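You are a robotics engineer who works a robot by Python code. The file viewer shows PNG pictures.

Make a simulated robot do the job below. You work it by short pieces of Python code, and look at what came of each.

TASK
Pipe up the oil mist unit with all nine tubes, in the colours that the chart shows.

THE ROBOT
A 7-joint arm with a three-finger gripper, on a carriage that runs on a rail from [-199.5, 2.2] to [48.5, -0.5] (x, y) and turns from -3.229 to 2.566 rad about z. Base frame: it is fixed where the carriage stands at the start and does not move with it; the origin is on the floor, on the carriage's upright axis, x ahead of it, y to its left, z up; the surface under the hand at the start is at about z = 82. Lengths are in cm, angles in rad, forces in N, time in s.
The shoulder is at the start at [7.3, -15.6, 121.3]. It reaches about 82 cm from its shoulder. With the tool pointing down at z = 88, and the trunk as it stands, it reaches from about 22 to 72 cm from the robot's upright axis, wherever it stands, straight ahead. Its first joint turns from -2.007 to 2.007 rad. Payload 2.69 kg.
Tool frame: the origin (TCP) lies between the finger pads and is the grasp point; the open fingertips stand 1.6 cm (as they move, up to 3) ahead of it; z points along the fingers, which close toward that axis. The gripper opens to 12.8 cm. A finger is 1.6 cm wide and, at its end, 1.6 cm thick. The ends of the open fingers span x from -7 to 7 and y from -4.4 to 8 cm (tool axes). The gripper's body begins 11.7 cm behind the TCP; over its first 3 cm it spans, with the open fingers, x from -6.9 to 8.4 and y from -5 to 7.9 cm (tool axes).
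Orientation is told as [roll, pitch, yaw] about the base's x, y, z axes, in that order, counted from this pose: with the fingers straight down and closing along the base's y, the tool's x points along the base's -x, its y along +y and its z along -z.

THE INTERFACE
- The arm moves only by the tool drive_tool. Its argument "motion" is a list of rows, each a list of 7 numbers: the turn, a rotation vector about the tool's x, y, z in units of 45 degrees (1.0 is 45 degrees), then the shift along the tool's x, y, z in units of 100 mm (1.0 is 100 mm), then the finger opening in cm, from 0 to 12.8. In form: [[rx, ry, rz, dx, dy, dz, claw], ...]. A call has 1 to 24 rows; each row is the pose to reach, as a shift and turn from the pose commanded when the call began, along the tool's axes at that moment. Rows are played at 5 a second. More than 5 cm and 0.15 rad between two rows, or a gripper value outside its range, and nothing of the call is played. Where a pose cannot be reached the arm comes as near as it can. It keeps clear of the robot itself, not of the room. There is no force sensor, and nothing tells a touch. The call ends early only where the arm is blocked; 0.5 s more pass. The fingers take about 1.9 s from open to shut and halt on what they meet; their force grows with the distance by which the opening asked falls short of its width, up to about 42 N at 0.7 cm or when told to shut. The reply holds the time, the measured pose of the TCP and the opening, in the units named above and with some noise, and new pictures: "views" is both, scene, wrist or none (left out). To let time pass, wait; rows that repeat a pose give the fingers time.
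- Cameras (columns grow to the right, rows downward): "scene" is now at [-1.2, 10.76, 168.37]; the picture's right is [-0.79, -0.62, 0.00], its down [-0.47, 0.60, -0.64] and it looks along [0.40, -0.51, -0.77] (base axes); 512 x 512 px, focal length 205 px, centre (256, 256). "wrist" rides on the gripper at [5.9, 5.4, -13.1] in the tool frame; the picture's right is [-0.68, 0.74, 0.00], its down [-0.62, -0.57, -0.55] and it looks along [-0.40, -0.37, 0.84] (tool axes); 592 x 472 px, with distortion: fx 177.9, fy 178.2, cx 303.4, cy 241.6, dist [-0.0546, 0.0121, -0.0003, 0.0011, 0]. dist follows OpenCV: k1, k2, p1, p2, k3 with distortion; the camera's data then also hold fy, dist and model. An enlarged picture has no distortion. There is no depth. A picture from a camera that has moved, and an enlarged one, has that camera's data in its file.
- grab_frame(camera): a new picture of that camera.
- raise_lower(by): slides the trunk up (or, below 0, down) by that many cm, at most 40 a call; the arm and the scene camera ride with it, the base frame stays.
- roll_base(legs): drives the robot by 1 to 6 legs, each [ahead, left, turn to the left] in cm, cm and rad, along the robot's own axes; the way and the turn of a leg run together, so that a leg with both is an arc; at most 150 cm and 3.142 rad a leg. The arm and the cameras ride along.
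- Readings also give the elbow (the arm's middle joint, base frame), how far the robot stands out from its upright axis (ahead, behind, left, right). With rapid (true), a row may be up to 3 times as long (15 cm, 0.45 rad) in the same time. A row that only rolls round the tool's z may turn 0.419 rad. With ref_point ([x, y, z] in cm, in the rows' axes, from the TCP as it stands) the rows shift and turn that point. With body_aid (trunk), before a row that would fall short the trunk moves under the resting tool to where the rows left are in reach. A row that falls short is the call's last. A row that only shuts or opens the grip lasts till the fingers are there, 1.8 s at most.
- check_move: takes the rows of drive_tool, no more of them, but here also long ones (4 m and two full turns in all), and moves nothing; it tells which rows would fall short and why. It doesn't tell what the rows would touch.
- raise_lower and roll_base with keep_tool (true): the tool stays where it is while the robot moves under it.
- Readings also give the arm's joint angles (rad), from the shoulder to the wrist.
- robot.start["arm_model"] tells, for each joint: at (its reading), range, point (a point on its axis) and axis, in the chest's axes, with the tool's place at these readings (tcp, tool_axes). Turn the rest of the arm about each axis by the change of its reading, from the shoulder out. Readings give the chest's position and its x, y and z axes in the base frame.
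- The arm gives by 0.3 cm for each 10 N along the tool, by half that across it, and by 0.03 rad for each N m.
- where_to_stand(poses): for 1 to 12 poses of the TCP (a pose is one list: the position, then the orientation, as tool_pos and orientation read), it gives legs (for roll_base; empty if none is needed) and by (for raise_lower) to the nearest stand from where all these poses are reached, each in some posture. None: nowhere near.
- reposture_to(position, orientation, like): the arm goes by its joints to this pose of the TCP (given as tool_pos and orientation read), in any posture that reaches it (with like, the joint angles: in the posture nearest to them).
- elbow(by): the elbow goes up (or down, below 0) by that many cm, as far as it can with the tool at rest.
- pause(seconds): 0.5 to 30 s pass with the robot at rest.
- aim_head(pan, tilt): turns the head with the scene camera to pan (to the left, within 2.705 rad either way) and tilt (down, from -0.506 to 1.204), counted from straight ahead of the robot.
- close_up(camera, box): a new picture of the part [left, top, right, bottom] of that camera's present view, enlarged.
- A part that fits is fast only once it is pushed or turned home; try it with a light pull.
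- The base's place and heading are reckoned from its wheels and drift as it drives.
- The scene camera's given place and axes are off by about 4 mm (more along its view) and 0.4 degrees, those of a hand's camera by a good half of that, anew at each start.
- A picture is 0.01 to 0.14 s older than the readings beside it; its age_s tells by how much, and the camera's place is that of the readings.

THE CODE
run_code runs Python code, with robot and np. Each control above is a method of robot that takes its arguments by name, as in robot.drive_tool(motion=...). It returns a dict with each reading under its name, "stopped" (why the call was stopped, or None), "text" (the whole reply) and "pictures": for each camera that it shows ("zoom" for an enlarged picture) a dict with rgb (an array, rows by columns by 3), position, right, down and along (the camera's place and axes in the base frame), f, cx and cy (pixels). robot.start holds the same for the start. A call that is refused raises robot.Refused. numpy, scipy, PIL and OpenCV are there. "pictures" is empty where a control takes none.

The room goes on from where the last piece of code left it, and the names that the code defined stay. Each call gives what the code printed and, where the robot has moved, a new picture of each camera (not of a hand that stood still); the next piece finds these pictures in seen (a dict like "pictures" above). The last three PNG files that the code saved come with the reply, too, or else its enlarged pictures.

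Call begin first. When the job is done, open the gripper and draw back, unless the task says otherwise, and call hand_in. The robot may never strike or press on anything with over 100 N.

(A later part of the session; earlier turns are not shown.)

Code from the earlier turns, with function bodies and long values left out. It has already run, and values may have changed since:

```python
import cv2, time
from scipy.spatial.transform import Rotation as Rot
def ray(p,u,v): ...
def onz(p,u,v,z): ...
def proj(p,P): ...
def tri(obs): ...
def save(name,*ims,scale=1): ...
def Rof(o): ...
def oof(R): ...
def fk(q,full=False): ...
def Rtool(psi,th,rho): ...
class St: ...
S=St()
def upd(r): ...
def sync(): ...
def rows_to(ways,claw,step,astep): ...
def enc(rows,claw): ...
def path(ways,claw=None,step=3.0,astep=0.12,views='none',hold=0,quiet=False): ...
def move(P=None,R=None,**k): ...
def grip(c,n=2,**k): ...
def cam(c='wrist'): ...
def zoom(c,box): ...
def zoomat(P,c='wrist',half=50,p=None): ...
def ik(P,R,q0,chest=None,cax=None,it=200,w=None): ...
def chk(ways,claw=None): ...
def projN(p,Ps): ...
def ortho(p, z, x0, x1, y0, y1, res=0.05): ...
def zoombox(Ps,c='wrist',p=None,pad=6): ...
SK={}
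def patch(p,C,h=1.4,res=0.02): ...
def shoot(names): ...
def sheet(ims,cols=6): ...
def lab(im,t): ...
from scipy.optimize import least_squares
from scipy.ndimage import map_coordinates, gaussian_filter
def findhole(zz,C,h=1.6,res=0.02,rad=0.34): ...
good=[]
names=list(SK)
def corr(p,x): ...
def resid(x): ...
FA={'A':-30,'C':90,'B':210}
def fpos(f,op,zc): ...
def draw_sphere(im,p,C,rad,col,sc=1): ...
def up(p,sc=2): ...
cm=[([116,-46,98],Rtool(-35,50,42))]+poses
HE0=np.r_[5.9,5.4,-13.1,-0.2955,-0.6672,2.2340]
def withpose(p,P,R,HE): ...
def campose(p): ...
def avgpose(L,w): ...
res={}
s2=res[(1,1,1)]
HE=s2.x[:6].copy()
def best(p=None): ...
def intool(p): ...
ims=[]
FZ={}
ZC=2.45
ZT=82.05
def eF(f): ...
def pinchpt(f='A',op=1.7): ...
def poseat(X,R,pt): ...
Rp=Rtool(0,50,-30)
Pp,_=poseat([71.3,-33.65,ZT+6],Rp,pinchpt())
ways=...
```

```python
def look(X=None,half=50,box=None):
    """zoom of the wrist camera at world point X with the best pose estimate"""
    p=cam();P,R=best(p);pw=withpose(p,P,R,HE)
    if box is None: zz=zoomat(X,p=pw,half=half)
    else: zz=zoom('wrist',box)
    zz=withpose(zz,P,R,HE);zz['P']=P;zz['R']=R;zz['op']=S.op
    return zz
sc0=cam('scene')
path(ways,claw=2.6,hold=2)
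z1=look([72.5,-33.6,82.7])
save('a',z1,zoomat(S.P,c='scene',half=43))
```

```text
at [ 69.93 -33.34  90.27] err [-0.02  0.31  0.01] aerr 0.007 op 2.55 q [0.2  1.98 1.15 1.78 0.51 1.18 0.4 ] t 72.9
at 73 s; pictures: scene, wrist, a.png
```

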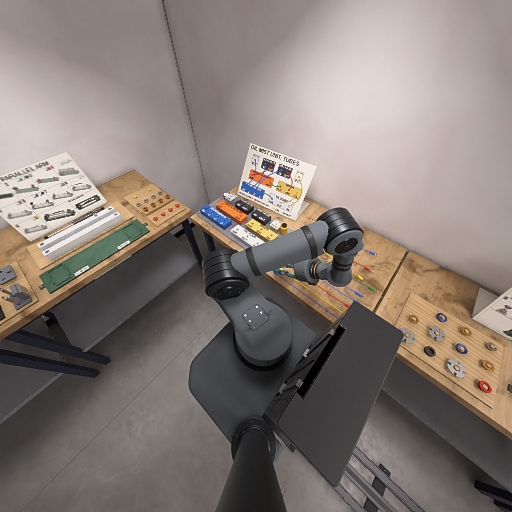

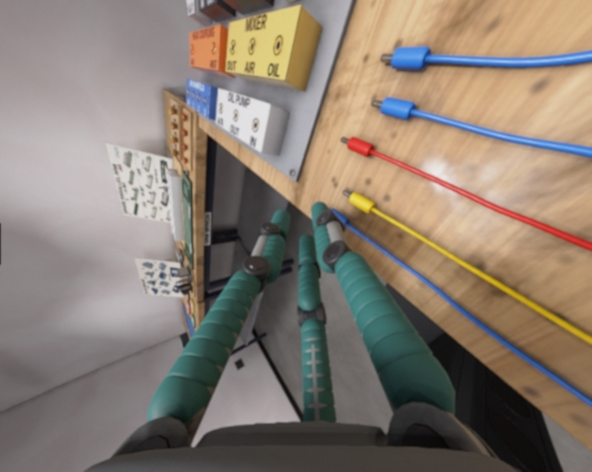

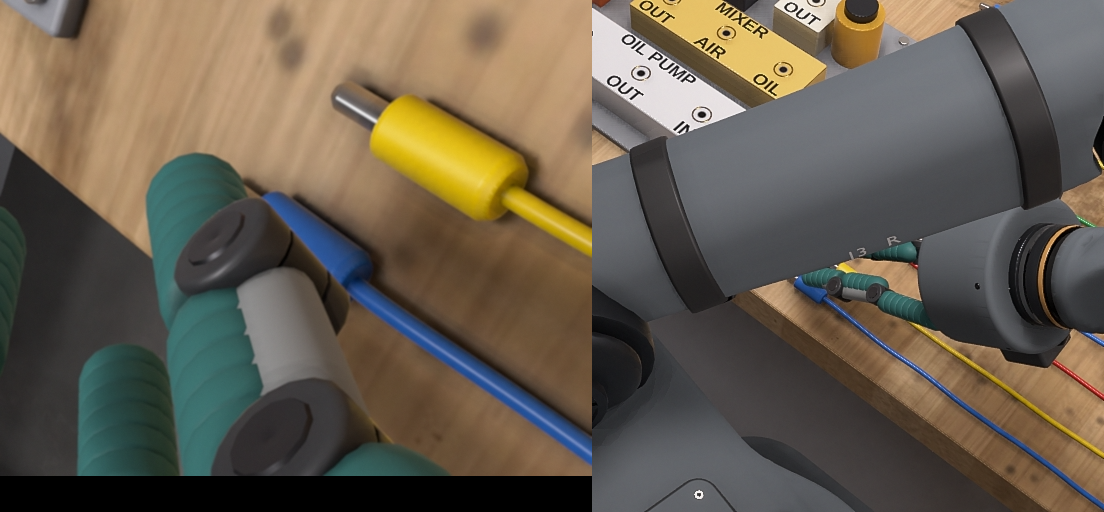

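```python
def score(im,col):
    im=gaussian_filter(im.astype(float),(1,1,0));s=im.sum(2)+20;r,g,b=[im[...,i]/s for i in range(3)]
    return {'blue':(b-g)-0.10,'red':(r-g)-0.33,'yellow':np.minimum((g-b)-0.22,0.2-(r-g)),'green':np.minimum((g-b)-0.13,(g-r)-0.12)}[col]
def caps(op):
    r=op/2+0.8;L=[]
    for f in FA:
        e=eF(f);ez=np.array([0,0,1.])
        L+=[(r*e+2.5*ez,r*e-0.3*ez,0.88),((r+0.55)*e-0.2*ez,(r+0.55)*e-0.25*ez,1.2),((r+0.2)*e-0.3*ez,(r+0.5)*e-3.7*ez,1.1),((r+0.9)*e-3.7*ez,(r+0.9)*e-3.75*ez,1.3),((r+0.5)*e-3.7*ez,3.8*e-11*ez,1.1)]
    return L
def occluded(v,X):
    if 'P' not in v: return np.zeros(len(X),bool)
    o=v['R'].T@(v['position']-v['P']);Xt=(X-v['P'])@v['R'];ts=np.linspace(0.2,0.985,70)
    pts=o+(Xt-o)[:,None,:]*ts[None,:,None];oc=np.zeros(len(X),bool)
    for a,b,rad in caps(v['op']):
        u=b-a;t=np.clip(((pts-a)@u)/(u@u),0,1);oc|=(np.linalg.norm(pts-a-t[...,None]*u,axis=2)<rad).any(1)
    return oc
def silh(v,Q,d,s0=0.0,s1=2.6,rad=0.65,n=14,ends=(1,1),fil=0.1):
    """silhouette points of a cylinder, with outward normals"""
    o=np.array(v['position']);w=o-Q;wp=w-(w@d)*d;L=np.linalg.norm(wp);e1=wp/L;e2=np.cross(d,e1);al=np.arccos(rad/L);X=[];N=[]
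    for sg in(1,-1):
        nn=np.cos(al)*e1+sg*np.sin(al)*e2
        for s_ in np.linspace(s0+0.2,s1-0.2,n): X.append(Q+s_*d+rad*nn);N.append(nn)
    for se,sg,use in[(s0,-1,ends[0]),(s1,1,ends[1])]:
        if not use: continue
        sees=sg*((w@d)-se)>0
        for a in np.linspace(-1,1,11):
            ang=np.pi+a*(np.pi-al)*0.92 if sees else a*al*0.92
            nn=np.cos(ang)*e1+np.sin(ang)*e2;C=Q+(se-sg*fil)*d+(rad-fil)*nn;vw=C-o
            m=(vw@d)*nn-(vw@nn)*d;m/=np.linalg.norm(m)
            if m@(sg*d)<0:m=-m
            X.append(C+fil*m);N.append(m)
    return np.array(X),np.array(N)
def edges(v,Q,d,col,rng):
    if '_s' not in v or v['_c']!=col: v['_s']=score(v['rgb'],col);v['_c']=col
    X,N=silh(v,Q,d);uv=projN(v,X);n=projN(v,X+0.01*N)-uv;n/=np.linalg.norm(n,axis=1)[:,None]
    ts=np.arange(-rng,rng+0.1,0.5);pp=uv[:,None,:]+ts[None,:,None]*n[:,None,:]
    pr=map_coordinates(v['_s'],[pp[...,1],pp[...,0]],order=1,mode='constant',cval=np.nan)
    E=np.full_like(uv,np.nan);oc=occluded(v,X)
    for i in range(len(X)):
        if oc[i]: continue
        j=np.where((pr[i,:-1]>0)&(pr[i,1:]<=0))[0]
        if len(j)==0: continue
        j=j[np.argmin(np.abs(ts[j]))];a=max(j-5,0);g=-np.diff(pr[i,a:j+7]);g=np.clip(np.nan_to_num(g),0,None)**2
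        if g.sum()<=0: continue
        t=(g*(ts[a:a+len(g)]+0.25)).sum()/g.sum();E[i]=uv[i]+t*n[i]
    return E,n
def fitplug(views,Q,d,col,prior=None,rngs=(40,20,10,6,4),verbose=True):
    Q=np.array(Q,float);d=np.array(d,float);d/=np.linalg.norm(d)
    for rng in rngs:
        EE=[edges(v,Q,d,col,rng) for v in views];a=np.cross(d,[0.13,0.2,0.97] if abs(d[2])<0.9 else [1,0,0]);a/=np.linalg.norm(a);b=np.cross(d,a)
        def un(x): dd=d+x[3]*a+x[4]*b;dd/=np.linalg.norm(dd);return Q+1.3*d+x[:3]-1.3*dd,dd
        def f(x):
            q,dd=un(x);o=[]
            for v,(E,n) in zip(views,EE):
                ok=~np.isnan(E[:,0]);uv=projN(v,silh(v,q,dd)[0]);o.append(((uv-E)*n).sum(1)[ok])
            o.append(x*np.array([.3,.3,.3,1,1]))
            if prior: o.append(prior(q,dd))
            return np.concatenate(o)
        s=least_squares(f,np.zeros(5),loss='soft_l1',f_scale=max(1,rng/6),max_nfev=15);Q,d=un(s.x)
    ns=[int((~np.isnan(E[:,0])).sum()) for E,n in EE]
    for v,(E,n) in zip(views,EE): v['_E']=E
    if verbose: print('fit rear',Q.round(2),'dir',d.round(3),'n',ns,'rms px %.2f'%np.sqrt(np.mean(s.fun[:sum(ns)]**2)))
    return Q,d
def drawplug(v,Q,d,sc=1,im=None,extra=()):
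    im=up(v,sc) if im is None else im
    def dots(X,col,r=1):
        for u in X:
            if np.isfinite(u).all(): cv2.circle(im,tuple(np.round(((u+0.5)*sc-0.5)*16).astype(int).tolist()),16*r,col,-1,cv2.LINE_AA,4)
    dots(projN(v,silh(v,Q,d)[0]),(255,255,255));dots(projN(v,silh(v,Q,d,2.5,4.0,0.3,7,(0,1),0.2)[0]),(255,0,255))
    for X in extra: dots(projN(v,np.atleast_2d(X)),(0,255,255))
    return im
ontable=lambda q,d: np.array([(q[2]-ZT-0.65)*300,d[2]*300])
move(S.cP+[-1,0,3.5],hold=2);z2=look([72.5,-33.6,82.7])
move(S.cP+[0,-7,0],hold=2);z3=look([72.5,-33.6,82.7])
for vs in [[z2],[z3]]: Q,d=fitplug(vs,[71,-33.65,82.7],[1,0,0],'blue',ontable)
Q,d=fitplug([z1,z2,z3],Q,d,'blue')
save('a',*[drawplug(v,Q,d) for v in (z1,z2,z3)])
```

```text
at [ 68.89 -33.51  93.64] err [-0.06  0.14 -0.12] aerr 0.003 op 2.55 q [0.23 1.98 1.04 1.81 0.43 1.25 0.44] t 73.9
at [ 68.97 -40.7   93.65] err [ 0.02 -0.05 -0.11] aerr 0.004 op 2.55 q [0.36 1.75 1.12 1.59 0.41 1.36 0.55] t 75.1
fit rear [ 71.02 -33.55  82.7 ] dir [ 1.     0.019 -0.001] n [36] rms px 1.47
numpy/_core/fromnumeric.py:3860: RuntimeWarning: Mean of empty slice.
  return _methods._mean(a, axis=axis, dtype=dtype,
numpy/_core/_methods.py:144: RuntimeWarning: invalid value encountered in scalar divide
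  ret = ret.dtype.type(ret / rcount)
fit rear [ 71.   -33.65  82.7 ] dir [1. 0. 0.] n [0] rms px nan
fit rear [ 71.52 -33.14  81.68] dir [ 0.995 -0.045  0.088] n [8, 38, 0] rms px 0.98
at 75 s; pictures: scene, wrist, a.png
```

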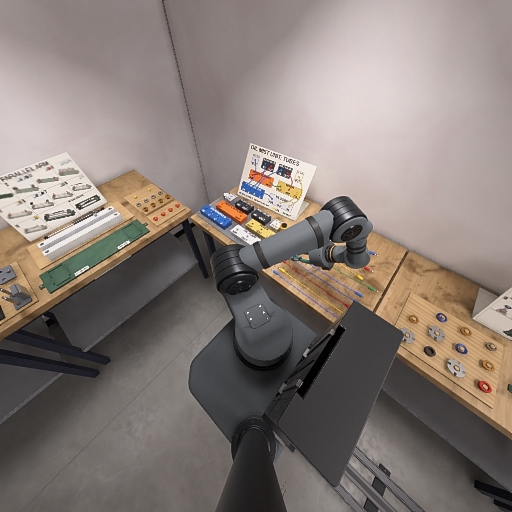

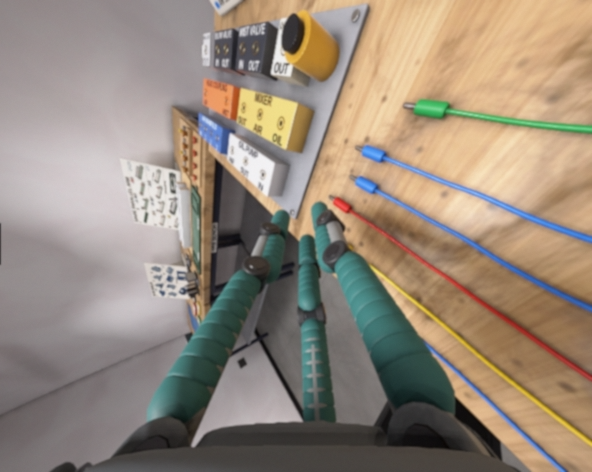

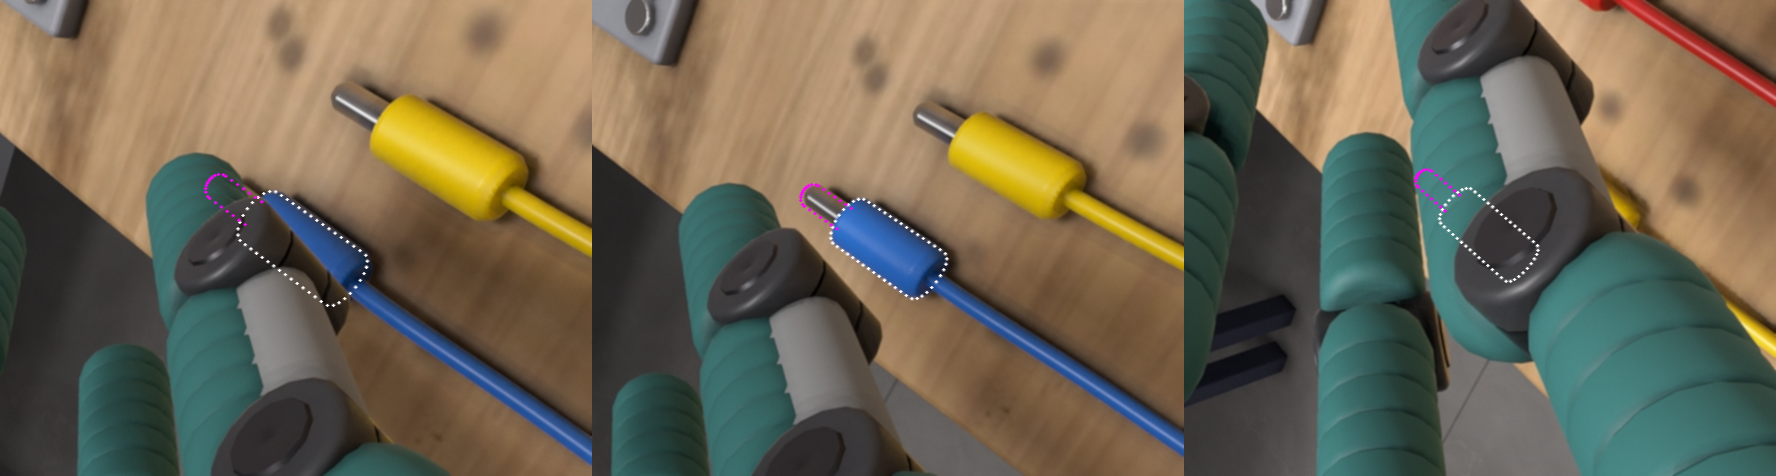

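```python
Q,d=fitplug([z2],[71,-33.6,82.7],[1,0,0],'blue',ontable)
psi=np.degrees(np.arctan2(d[1],d[0]));Rp=Rtool(psi,50,-30)
X=Q+0.35*d;X[2]=ZT+0.8
move(*poseat(X+[0,0,6],Rp,pinchpt()))
move(*poseat(X+[0,0,1.8],Rp,pinchpt()),step=1.5,hold=2)
za=look(X+[0.8,0,0]);save('a',drawplug(za,Q,d,2))
print(za['P']-S.cP)
```

```text
fit rear [ 71.02 -33.55  82.7 ] dir [ 1.     0.019 -0.001] n [36] rms px 1.47
at [ 69.81 -33.72  90.93] err [-0.21 -0.16 -0.13] aerr 0.005 op 2.55 q [0.24 1.94 1.13 1.78 0.48 1.2  0.41] t 76.2
at [ 69.9  -33.59  86.66] err [-0.12 -0.03 -0.2 ] aerr 0.003 op 2.55 q [0.26 1.92 1.26 1.71 0.52 1.15 0.37] t 77.3
[-0.06242324 -0.05058348 -0.12210057]
at 77 s; pictures: scene, wrist, a.png
```

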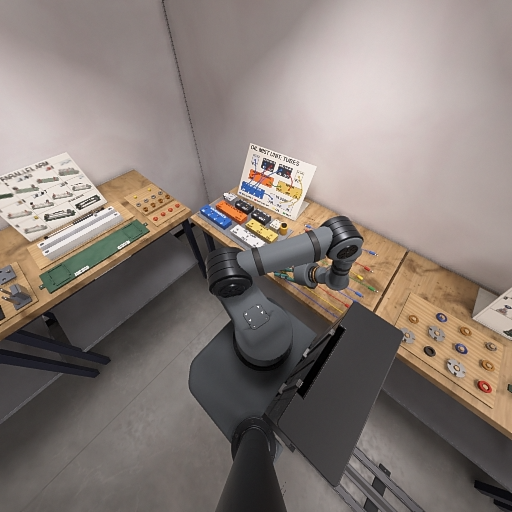

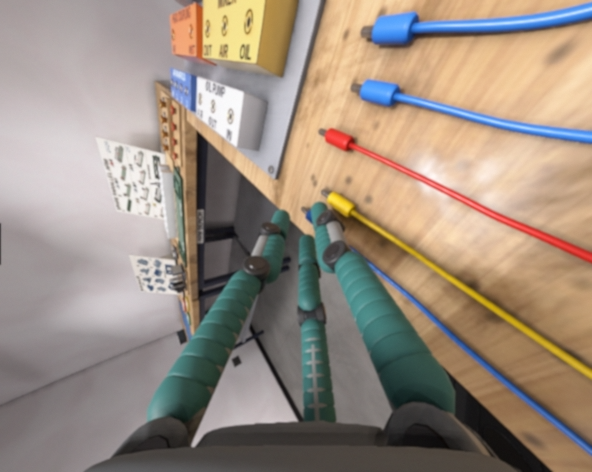

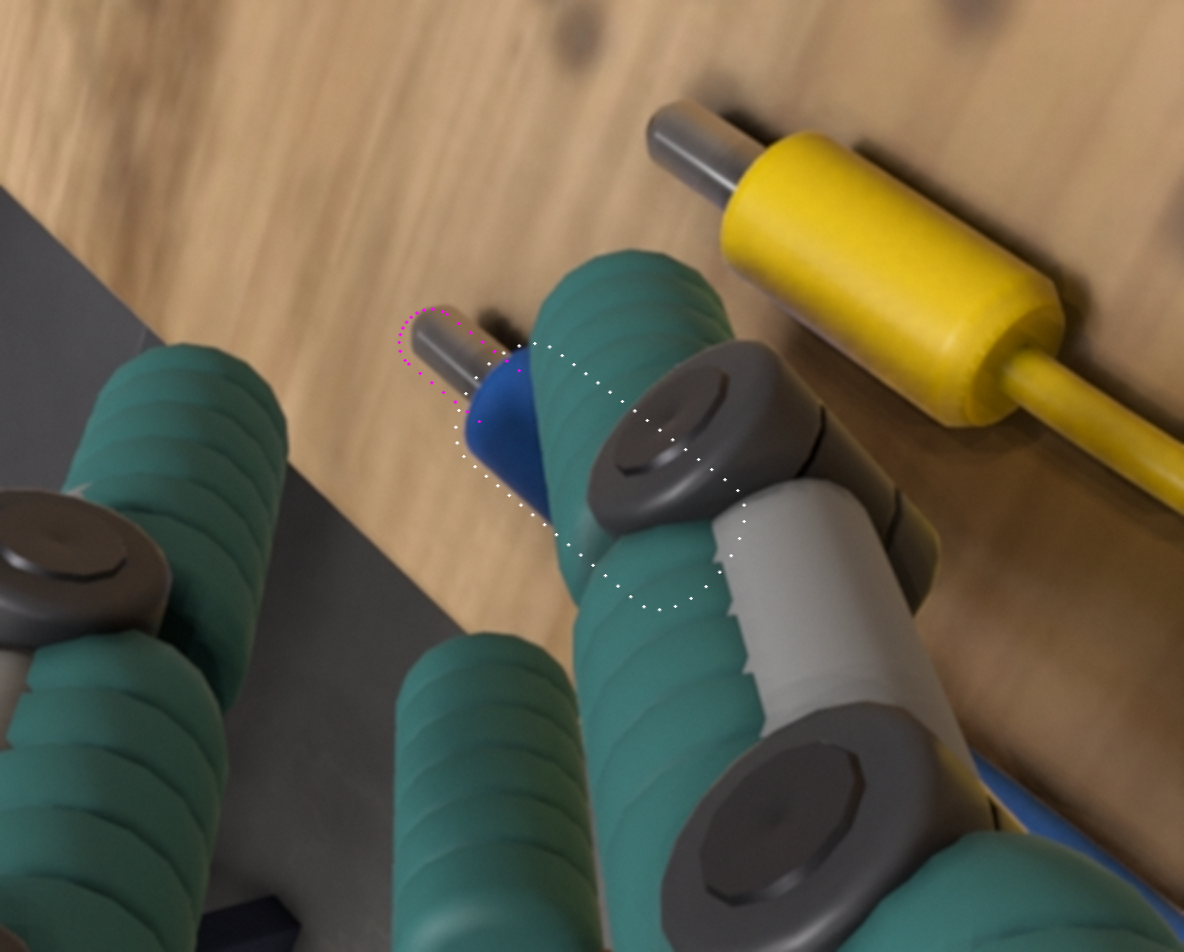

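```python
def track(v0,v1,C,h=1.2,res=0.015,m=40):
    """apparent shift (cm, world xy) of the flat patch at C between two views, with the views' assumed poses"""
    a=patch(v0,C,h,res).astype(np.float32);b=patch(v1,C,h+m*res,res).astype(np.float32)
    s=cv2.matchTemplate(b,a,cv2.TM_CCOEFF_NORMED);iy,ix=np.unravel_index(s.argmax(),s.shape);c=(s.shape[0]-1)/2
    def sub(l,c_,r): return 0.5*(l-r)/(l-2*c_+r)
    fx=sub(*s[iy,ix-1:ix+2]) if 0<ix<s.shape[1]-1 else 0;fy=sub(*s[iy-1:iy+2,ix]) if 0<iy<s.shape[0]-1 else 0
    return np.array([-(ix+fx-c)*res,(iy+fy-c)*res]),s.max()
Cy=np.array([71.8,-36.6,82.7])
v0=withpose(za,S.cP,S.cR,HE)
for h in [0.8,0.4,0.2,0.0,-0.15]:
    move(*poseat(X+[0,0,h],Rp,pinchpt()),step=0.5,hold=2,quiet=True)
    zb=look(X+[0.8,0,0]);v1=withpose(zb,S.cP,S.cR,HE)
    print(h,(S.P-S.cP).round(2),(zb['P']-S.cP).round(2),track(v0,v1,Cy))
save('a',drawplug(zb,Q,d,2))
```

```text
0.8 [-0.23 -0.08 -0.06] [-0.11 -0.02 -0.07] (array([-0.07562776, -0.24123817]), np.float32(0.6835427))
0.4 [-0.11 -0.1  -0.08] [-0.08 -0.1  -0.05] (array([-0.10450388, -0.31295436]), np.float32(0.5183773))
0.2 [-0.12  0.03 -0.02] [-0.02 -0.    0.02] (array([-0.18537757, -0.39538395]), np.float32(0.53186566))
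0.0 [-0.13  0.03  0.17] [-0.1   0.01  0.12] (array([-0.34673443, -0.46541777]), np.float32(0.5257395))
-0.15 [-0.14  0.03  0.31] [-0.07 -0.02  0.19] (array([-0.4479077 , -0.52073594]), np.float32(0.49715534))
at 81 s; pictures: scene, wrist, a.png
```

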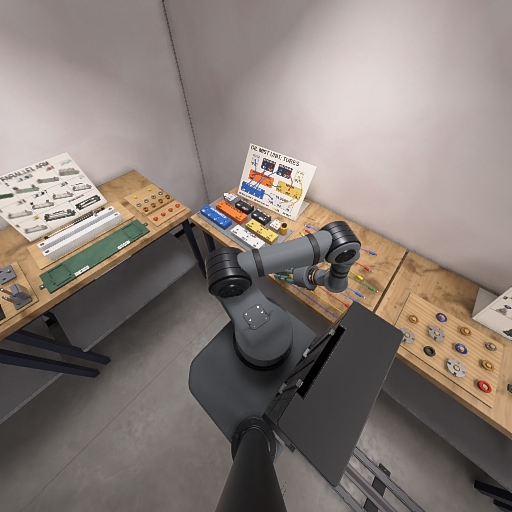

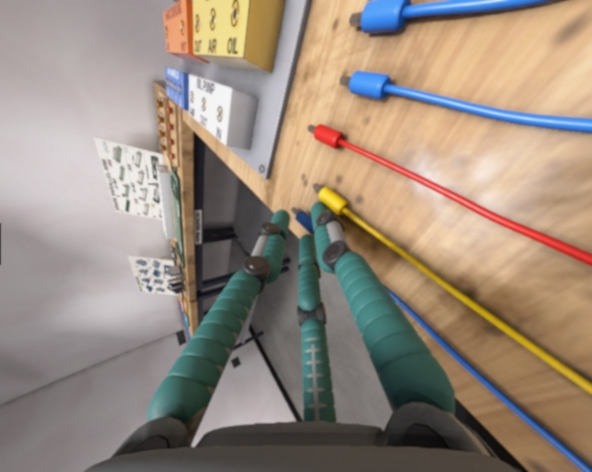

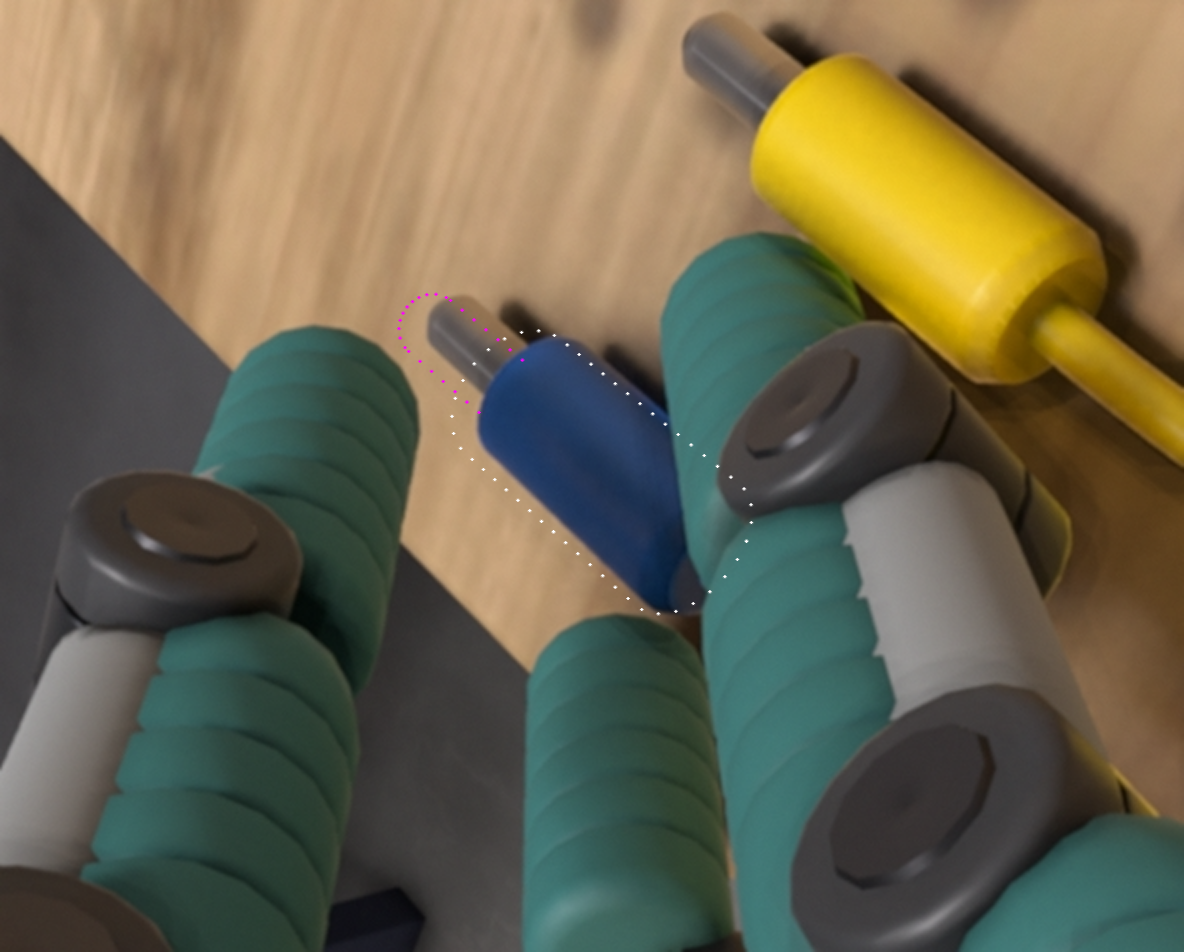

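```python
move(*poseat(X+[0,0,0.1],Rp,pinchpt()),step=0.5,hold=1)
ims=[]
for op in [1.9,1.3,0.9]:
    grip(op,3);zb=look(X+[0.8,0,0]);ims.append(drawplug(zb,Q,d,1))
save('a',*ims)
```

```text
at [ 69.89 -33.53  85.23] err [-0.13  0.03  0.07] aerr 0.005 op 2.53 q [0.25 1.93 1.32 1.66 0.52 1.15 0.37] t 81.8
at [ 69.82 -33.62  85.21] err [-0.2  -0.06  0.05] aerr 0.006 op 1.8 q [0.26 1.93 1.32 1.65 0.52 1.16 0.37] t 83.3
at [ 69.91 -33.72  85.15] err [-0.11 -0.16 -0.01] aerr 0.005 op 1.72 q [0.25 1.93 1.32 1.66 0.53 1.14 0.37] t 84.3
at [ 69.9  -33.72  85.15] err [-0.12 -0.16 -0.01] aerr 0.006 op 1.68 q [0.25 1.93 1.32 1.66 0.53 1.14 0.37] t 85.3
at 85 s; pictures: scene, wrist, a.png
```

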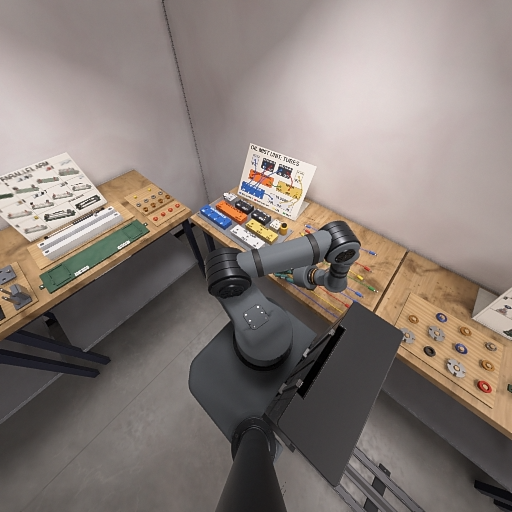

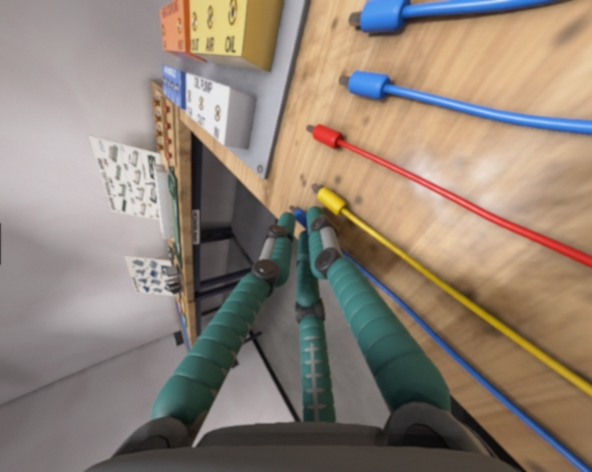

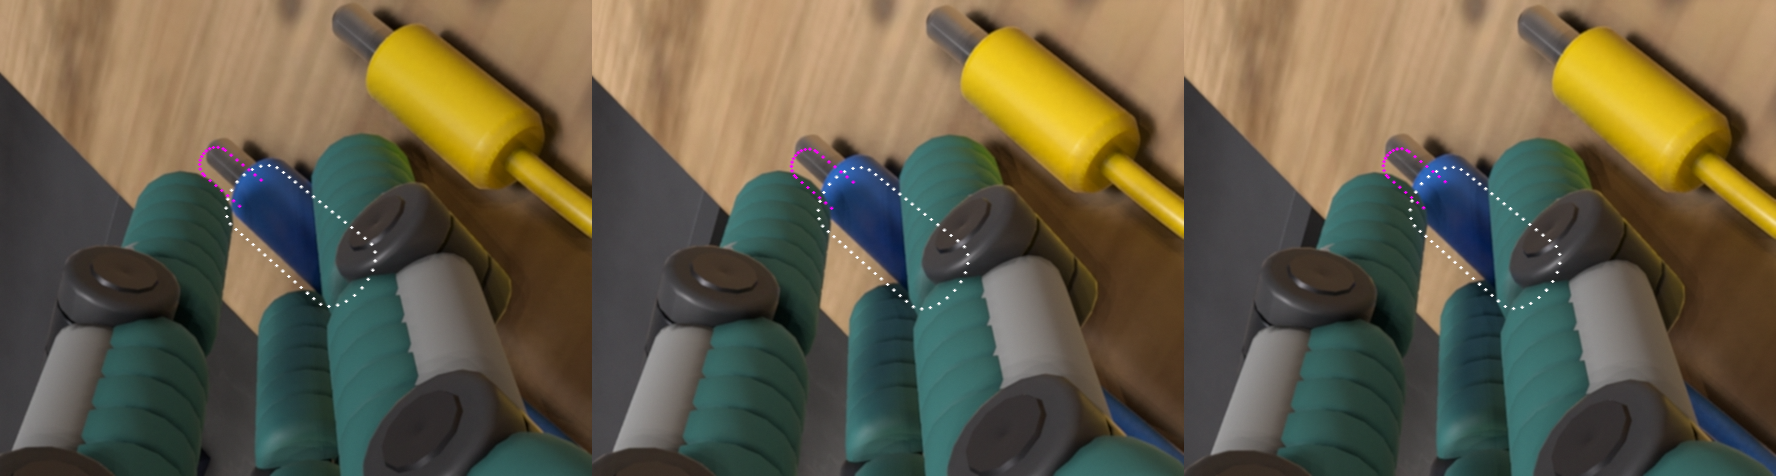

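```python
HB=[253,185,352,264]
def inhand(Qt,dt,col,show=True,lat=0.1,F='A'):
    zz=intool(zoom('wrist',HB));zz['P']=np.zeros(3);zz['R']=np.eye(3);zz['op']=S.op
    e=eF(F);nv=np.cross([0,0,1],e);pp=pinchpt(F,S.op)
    def pr(q,dd):
        c=q+((pp-q)@dd)*dd
        return np.array([(c@nv)*60,(dd@nv)/lat,np.linalg.norm(c-pp)*3])
    q,dd=fitplug([zz],Qt,dt,col,pr,rngs=(25,12,6,4))
    s0=(pp-q)@dd;c=q+s0*dd;up_=np.cross(dd,nv);up_*=np.sign(up_@e)
    print('theta %.1f lat %.1f s0 %.2f off %.2f tip'%(np.degrees(np.arctan2(dd@e,dd[2])),np.degrees(np.arcsin(dd@nv)),s0,(c-pp)@up_),(q+4*dd).round(2))
    return q,dd,zz
Qt=zb['R'].T@(Q-zb['P']);dt=zb['R'].T@d
Qt,dt,zh0=inhand(Qt,dt,'blue');im0=drawplug(zh0,Qt,dt)
move(S.cP+[0,0,8],step=1.5,hold=2)
Qt,dt,zh=inhand(Qt,dt,'blue')
save('a',im0,drawplug(zh,Qt,dt));save('b',zoomat(S.P+[-8,0,-5],c='scene',half=60))
```

```text
fit rear [-0.7   0.12  3.77] dir [ 0.22  -0.34   0.914] n [30] rms px 1.07
theta 21.5 lat -10.6 s0 -1.31 off -0.33 tip [ 0.18 -1.24  7.43]
at [ 69.87 -33.61  93.01] err [-0.15 -0.05 -0.15] aerr 0.003 op 1.68 q [0.22 1.96 1.07 1.81 0.45 1.23 0.43] t 87.0
fit rear [-0.76  0.38  3.01] dir [ 0.37  -0.328  0.869] n [26] rms px 0.80
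theta 29.1 lat -5.7 s0 -0.47 off -0.30 tip [ 0.72 -0.93  6.49]
at 87 s; pictures: scene, wrist, a.png, b.png
```

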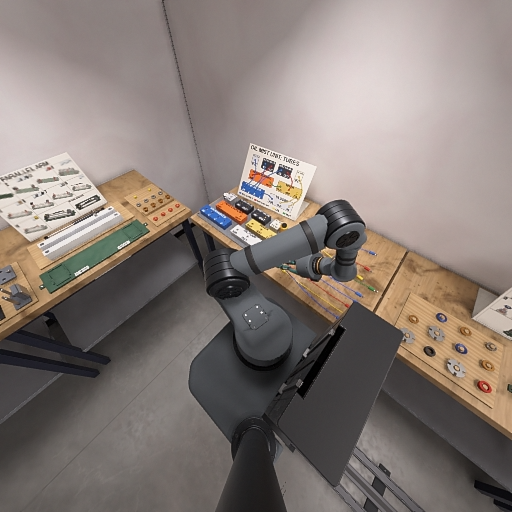

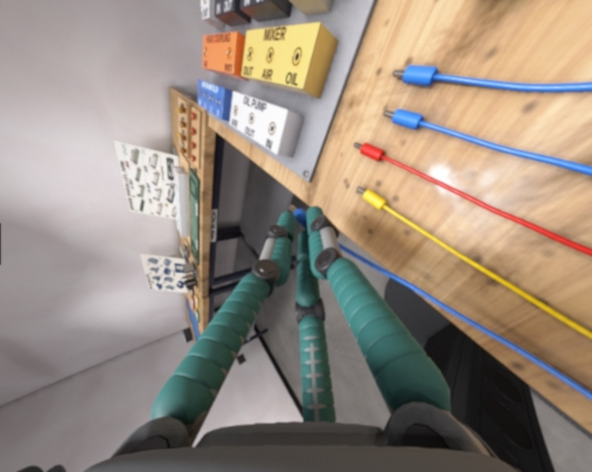

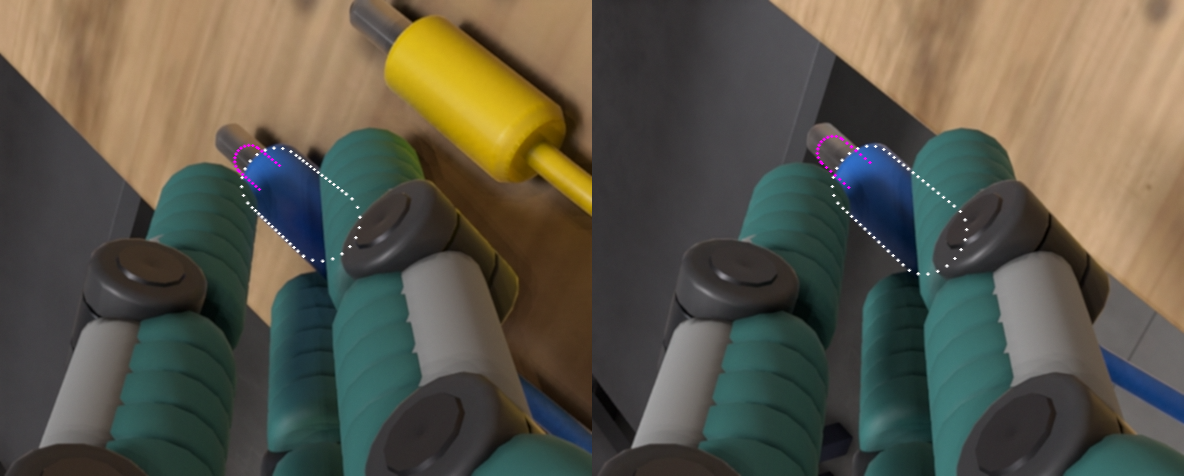

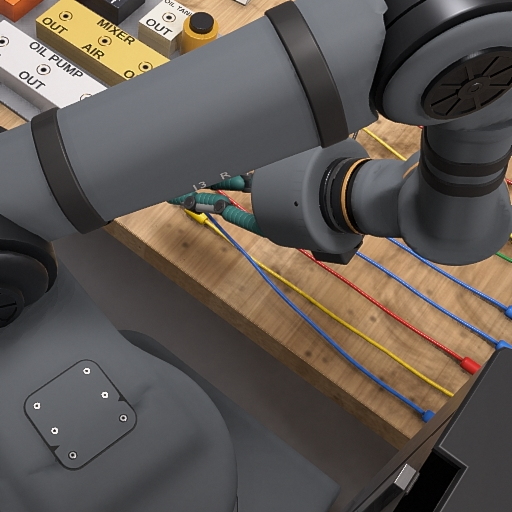

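```python
Qt0=zb['R'].T@(Q-zb['P']);dt0=zb['R'].T@d
ways=[([66,-36,105],Rtool(-10,45,-30)),([66,-38,114],Rtool(-20,40,-30)),([80,-40,122],Rtool(-30,40,-30))];print(chk(ways))
path(ways,step=2,hold=5)
save('a',zoom('wrist',HB),zoom('scene',[200,170,380,350]))
```

```text
every row is in reach
at [ 79.96 -39.99 121.99] err [-0.04  0.01 -0.01] aerr 0.001 op 1.68 q [0.07 1.68 0.12 1.88 0.45 1.21 1.72] t 92.8
at 93 s; pictures: scene, wrist, a.png
```

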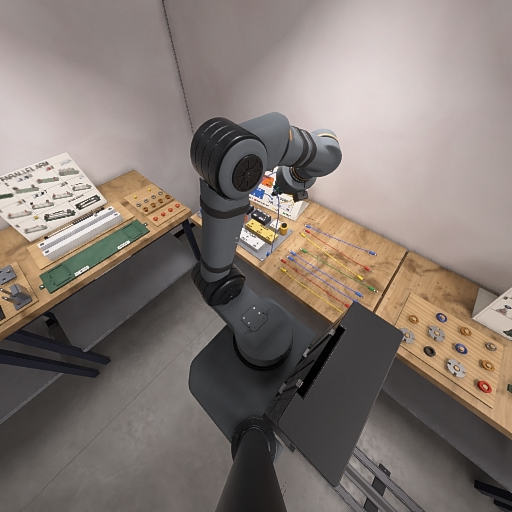

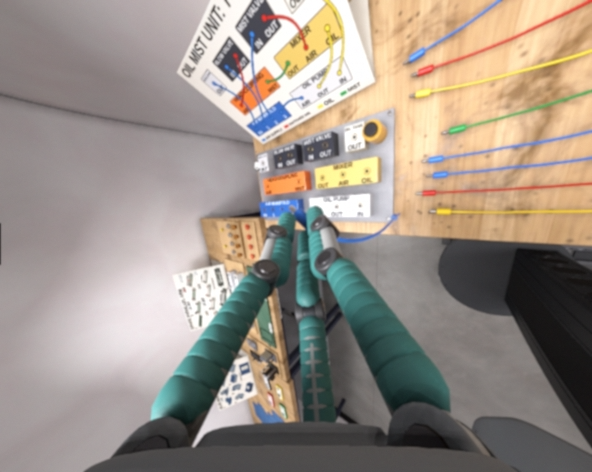

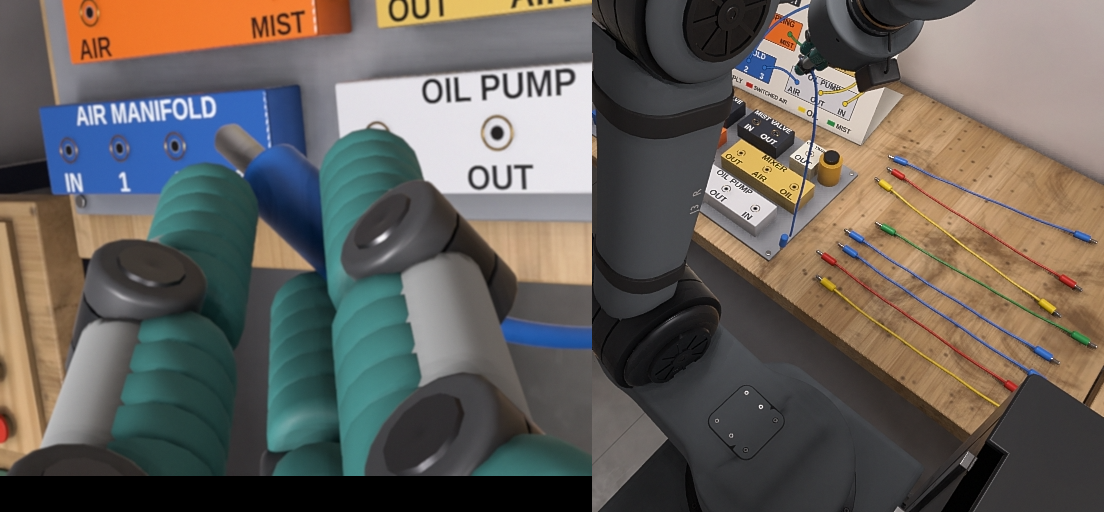

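```python
ways=[([90,-34,122],Rtool(-30,40,30)),([95,-30,122],Rtool(-30,40,90)),([100,-28,122],Rtool(-30,40,150))];print(chk(ways))
path(ways,step=2,hold=5)
save('a',zoom('wrist',HB),zoomat(S.P+[0,0,-10],c='scene',half=60))
```

```text
every row is in reach
at [ 99.9  -28.02 121.7 ] err [-0.1  -0.02 -0.3 ] aerr 0.004 op 1.68 q [-0.46  1.45  0.12  1.87  0.41  0.68 -0.53] t 102.7
at 103 s; pictures: scene, wrist, a.png
```

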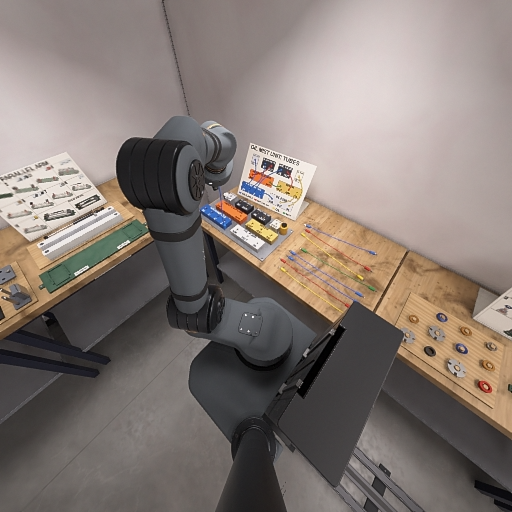

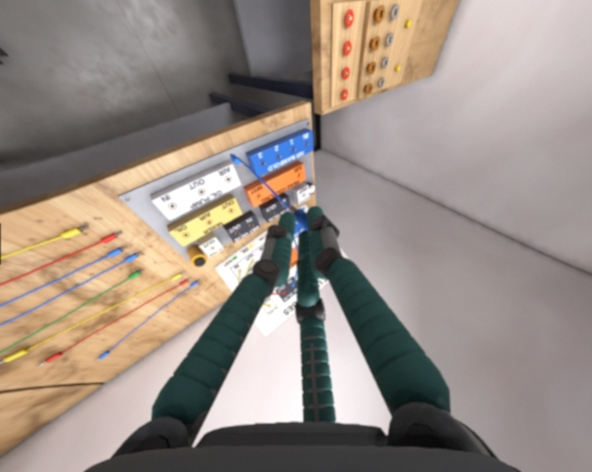

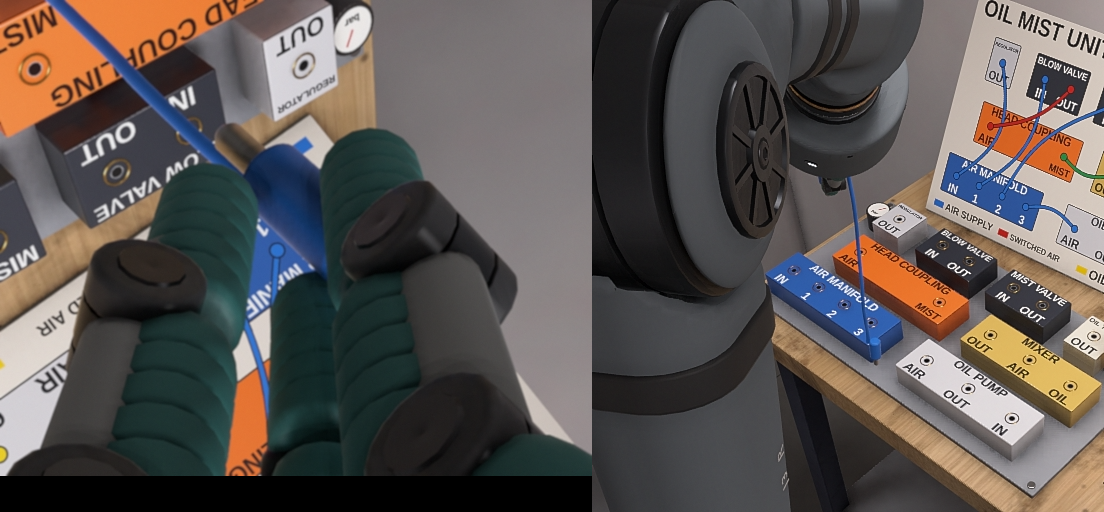

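```python
ways=[([92,-32,124],Rtool(-95,40,150))];print(chk(ways))
path(ways,step=2,hold=5)
zs=zoomat(S.P+[0,0,-2],c='scene',half=43)
save('a',zoom('wrist',HB),zs)
```

```text
every row is in reach
at [ 91.89 -31.98 123.97] err [-0.11  0.02 -0.03] aerr 0.001 op 1.68 q [-0.62  1.31  0.28  1.57 -1.    1.14  1.47] t 108.7
at 109 s; pictures: scene, wrist, a.png
```

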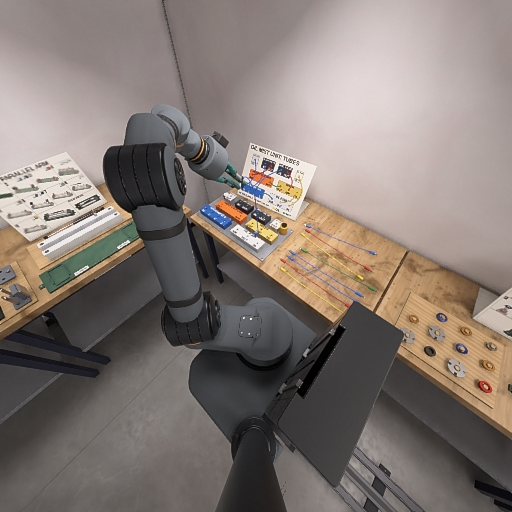

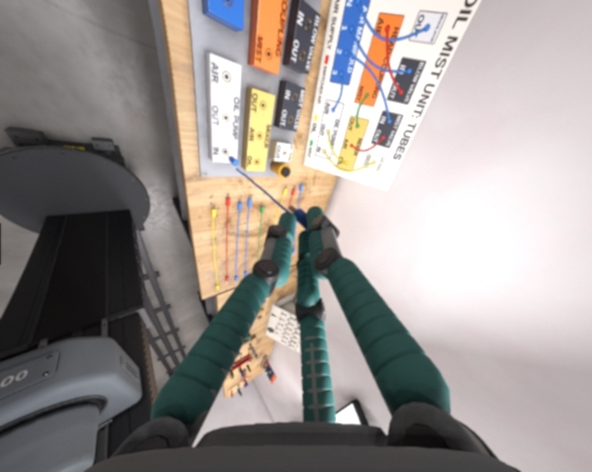

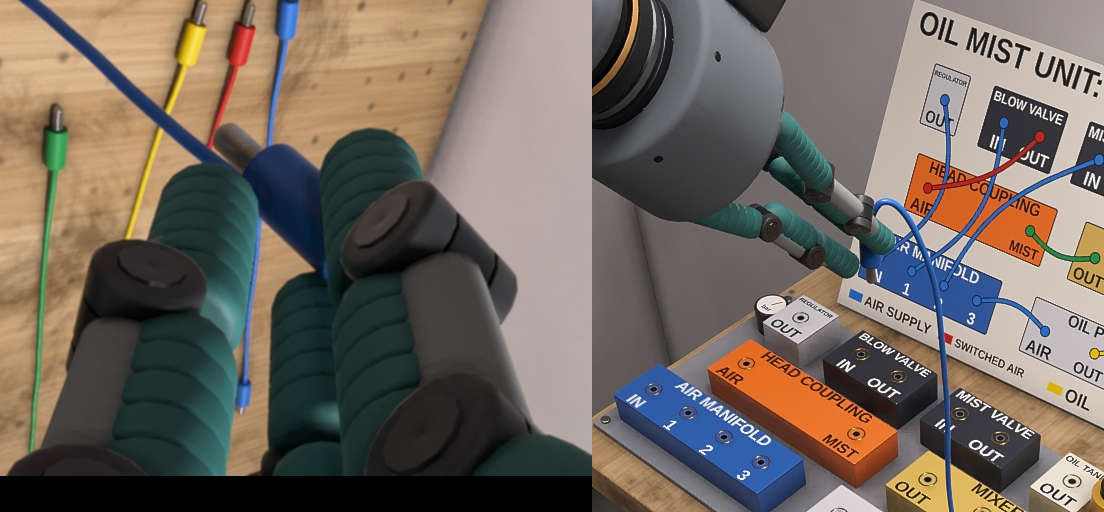

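```python
P,R=best()
zs=zoomat(S.P+[0,0,-2],c='scene',half=43)
im=up(zs,5)
for f in FA: draw_sphere(im,zs,P+R@fpos(f,S.op,ZC),0.8,(255,0,0),5)
im=drawplug(zs,P+R@Qt0,R@dt0,5,im)
zh=intool(zoom('wrist',HB));im2=drawplug(zh,Qt0,dt0,3)
for f in FA: draw_sphere(im2,zh,fpos(f,S.op,ZC),0.8,(255,0,0),3)
save('a',im[950:1550,1100:1700],im2[300:900,500:1200])
for n in ['reg','manIN','man3','headMIST','mistOUT','mixOUT']: print(n,proj(zs,SK[n]).round(1))
print(Qt0,dt0,zs['position'],zs['f'])
```

```text
reg [211.8 318.5]
manIN [ 65.3 390.1]
man3 [172.6 463.7]
headMIST [267.9 435.5]
mistOUT [412.7 440.1]
mixOUT [339.9 481.7]
[-1.09576619  0.50467378  2.37124563] [ 0.55646093 -0.32061855  0.76652135] [ 47.22  10.82 166.08] 1218.4
at 112 s; pictures: a.png
```

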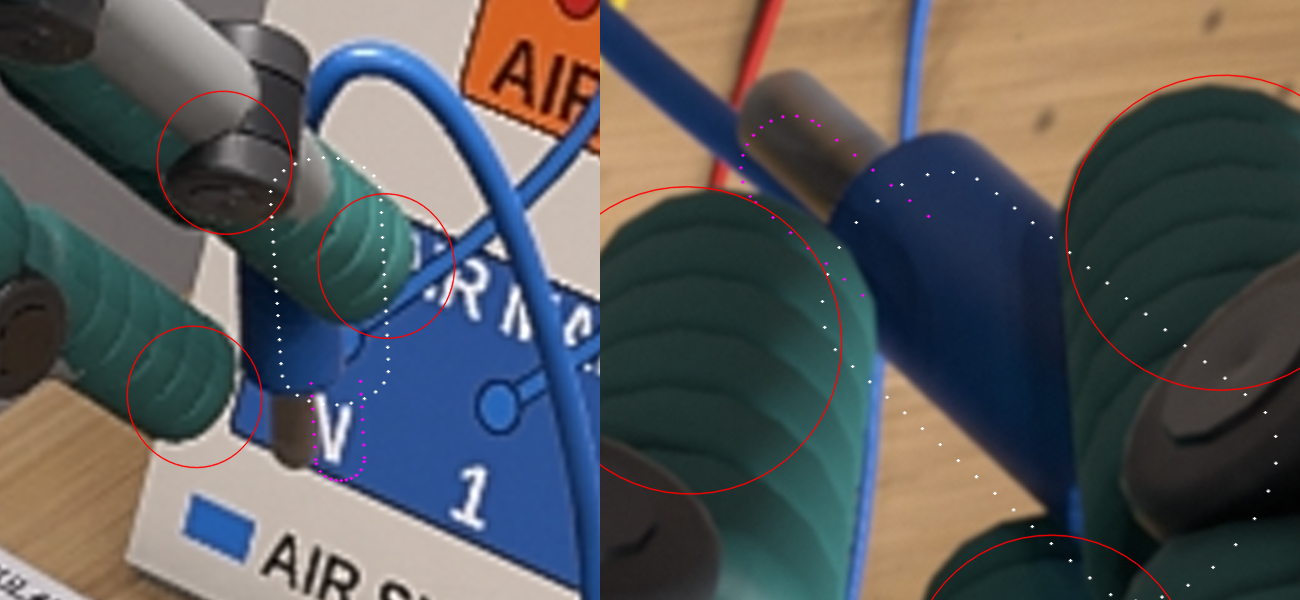

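```python
PINF=0.22
def pinsil(v,Q,d): return silh(v,Q,d,2.55,4.0,0.3,8,(0,1),PINF)
def pinedges(v,Q,d,rng):
    if '_g' not in v: v['_g']=np.log(gaussian_filter(v['rgb'].astype(float),(1,1,0))+12)
    X,N=pinsil(v,Q,d);uv=projN(v,X);n=projN(v,X+0.01*N)-uv;n/=np.linalg.norm(n,axis=1)[:,None]
    ts=np.arange(-rng-1,rng+1.1,0.5);pp=uv[:,None,:]+ts[None,:,None]*n[:,None,:]
    pr=np.stack([map_coordinates(v['_g'][...,c],[pp[...,1],pp[...,0]],order=1,mode='nearest') for c in range(3)],-1)
    dd=np.gradient(pr,axis=1);g=np.linalg.norm(dd,axis=2)+2*np.linalg.norm(dd-dd.mean(2,keepdims=True),axis=2)
    g=g*np.exp(-0.5*(ts/(rng*0.9))**2);j=g.argmax(1);E=uv+ts[j][:,None]*n
    # hidden by fingers or by the plug's own body
    o=np.array(v['position']);tt=np.linspace(0.6,0.998,200);pts=o+(X-o)[:,None,:]*tt[None,:,None]-Q;s_=pts@d;rr=np.linalg.norm(pts-s_[...,None]*d,axis=2)
    bad=occluded(v,X)|((s_>0)&(s_<2.66)&(rr<0.7)).any(1)|(g.max(1)<0.03)
    E[bad]=np.nan;return E,n
def fit2(views,Q,d,col,prior=None,rngs=(25,12,8,5,4),pin=True,wpx=0.25,verbose=True):
    Q=np.array(Q,float);d=np.array(d,float);d/=np.linalg.norm(d)
    for rng in rngs:
        EE=[edges(v,Q,d,col,rng) for v in views];EP=[pinedges(v,Q,d,rng) if pin and rng<=12 else None for v in views]
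        a=np.cross(d,[0.13,0.2,0.97] if abs(d[2])<0.9 else [1,0,0]);a/=np.linalg.norm(a);b=np.cross(d,a)
        def un(x): dd=d+x[3]*a+x[4]*b;dd/=np.linalg.norm(dd);return Q+1.3*d+x[:3]-1.3*dd,dd
        def f(x,px=False):
            q,dd=un(x);o=[]
            for v,(E,n),ep in zip(views,EE,EP):
                ok=~np.isnan(E[:,0]);o.append((((projN(v,silh(v,q,dd)[0])-E)*n).sum(1)[ok]+x[5]))
                if ep is not None:
                    ok=~np.isnan(ep[0][:,0]);o.append((((projN(v,pinsil(v,q,dd)[0])-ep[0])*ep[1]).sum(1)[ok]+x[6]))
            o=np.concatenate(o)
            if px: return o
            c=max(1.5,rng/4);o=wpx*np.sign(o)*c*np.sqrt(np.log1p((o/c)**2))
            return np.r_[o,x*np.array([.3,.3,.3,1,1,0.6,0.8]),prior(q,dd) if prior else []]
        s=least_squares(f,np.zeros(7),max_nfev=15,x_scale=[.1,.1,.1,.05,.05,1,1]);o=f(s.x,True);Q,d=un(s.x)
    for v,e,ep in zip(views,EE,EP): v['_E']=np.vstack([e[0]]+([ep[0]] if ep is not None else []))
    if verbose: print('fit rear',Q.round(2),'dir',d.round(3),'n',len(o),'med px %.2f'%(np.median(np.abs(o)) if len(o) else -1),'bias',s.x[5:].round(1))
    return Q,d
def inhand(Qt,dt,col,F='A',s0p=0.45,thp=40,offp=-0.1,zz=None,sS=0.2,sT=5,sL=5,rngs=(25,12,8,5,4)):
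    if zz is None:
        zz=intool(zoom('wrist',HB));zz['P']=np.zeros(3);zz['R']=np.eye(3);zz['op']=S.op
    e=eF(F);nv=np.cross([0,0,1],e);pp=pinchpt(F,zz['op'])
    def par(q,dd):
        s0=(pp-q)@dd;c=q+s0*dd;u=np.cross(dd,nv);u*=np.sign(u@e)
        return np.degrees(np.arctan2(dd@e,dd[2])),np.degrees(np.arcsin(dd@nv)),s0,(c-pp)@u,c@nv
    def pr(q,dd):
        th,la,s0,off,cn=par(q,dd);return np.array([(th-thp)/sT,la/sL,(s0-s0p)/sS,(off-offp)/0.25,cn/0.06])
    q,dd=fit2([zz],Qt,dt,col,pr,rngs=rngs)
    print('theta %.1f lat %.1f s0 %.2f off %.2f side %.2f'%par(q,dd),'tip',(q+4*dd).round(2))
    return q,dd,zz
def showfit(v,Q,d,sc=3,half=110):
    im=drawplug(v,Q,d,sc)
    for u in v.get('_E',[]):
        if np.isfinite(u).all(): cv2.circle(im,tuple(np.round(((u+0.5)*sc-0.5)*16).astype(int).tolist()),16,(255,128,0),-1,cv2.LINE_AA,4)
    c=proj(v,Q+2*d);x0=int(np.clip(c[0]-half,0,v['rgb'].shape[1]-2*half));y0=int(np.clip(c[1]-half,0,v['rgb'].shape[0]-2*half))
    return im[y0*sc:(y0+2*half)*sc,x0*sc:(x0+2*half)*sc]
Qt,dt,zh=inhand(Qt0,dt0,'blue')
Qt2,dt2,zh0=inhand(Qt0,dt0,'blue',zz=zh0)
save('a',showfit(zh,Qt,dt),showfit(zh0,Qt2,dt2))
```

```text
fit rear [-1.    0.61  2.45] dir [ 0.606 -0.304  0.735] n 41 med px 0.70 bias [-1.1  0.3]
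theta 42.7 lat 2.3 s0 0.23 off -0.26 side 0.04 tip [ 1.43 -0.61  5.39]
fit rear [-0.98  0.6   2.46] dir [ 0.575 -0.292  0.764] n 38 med px 0.32 bias [-0.2 -0.3]
theta 40.1 lat 2.0 s0 0.21 off -0.26 side 0.04 tip [ 1.32 -0.57  5.51]
at 114 s; pictures: a.png
```

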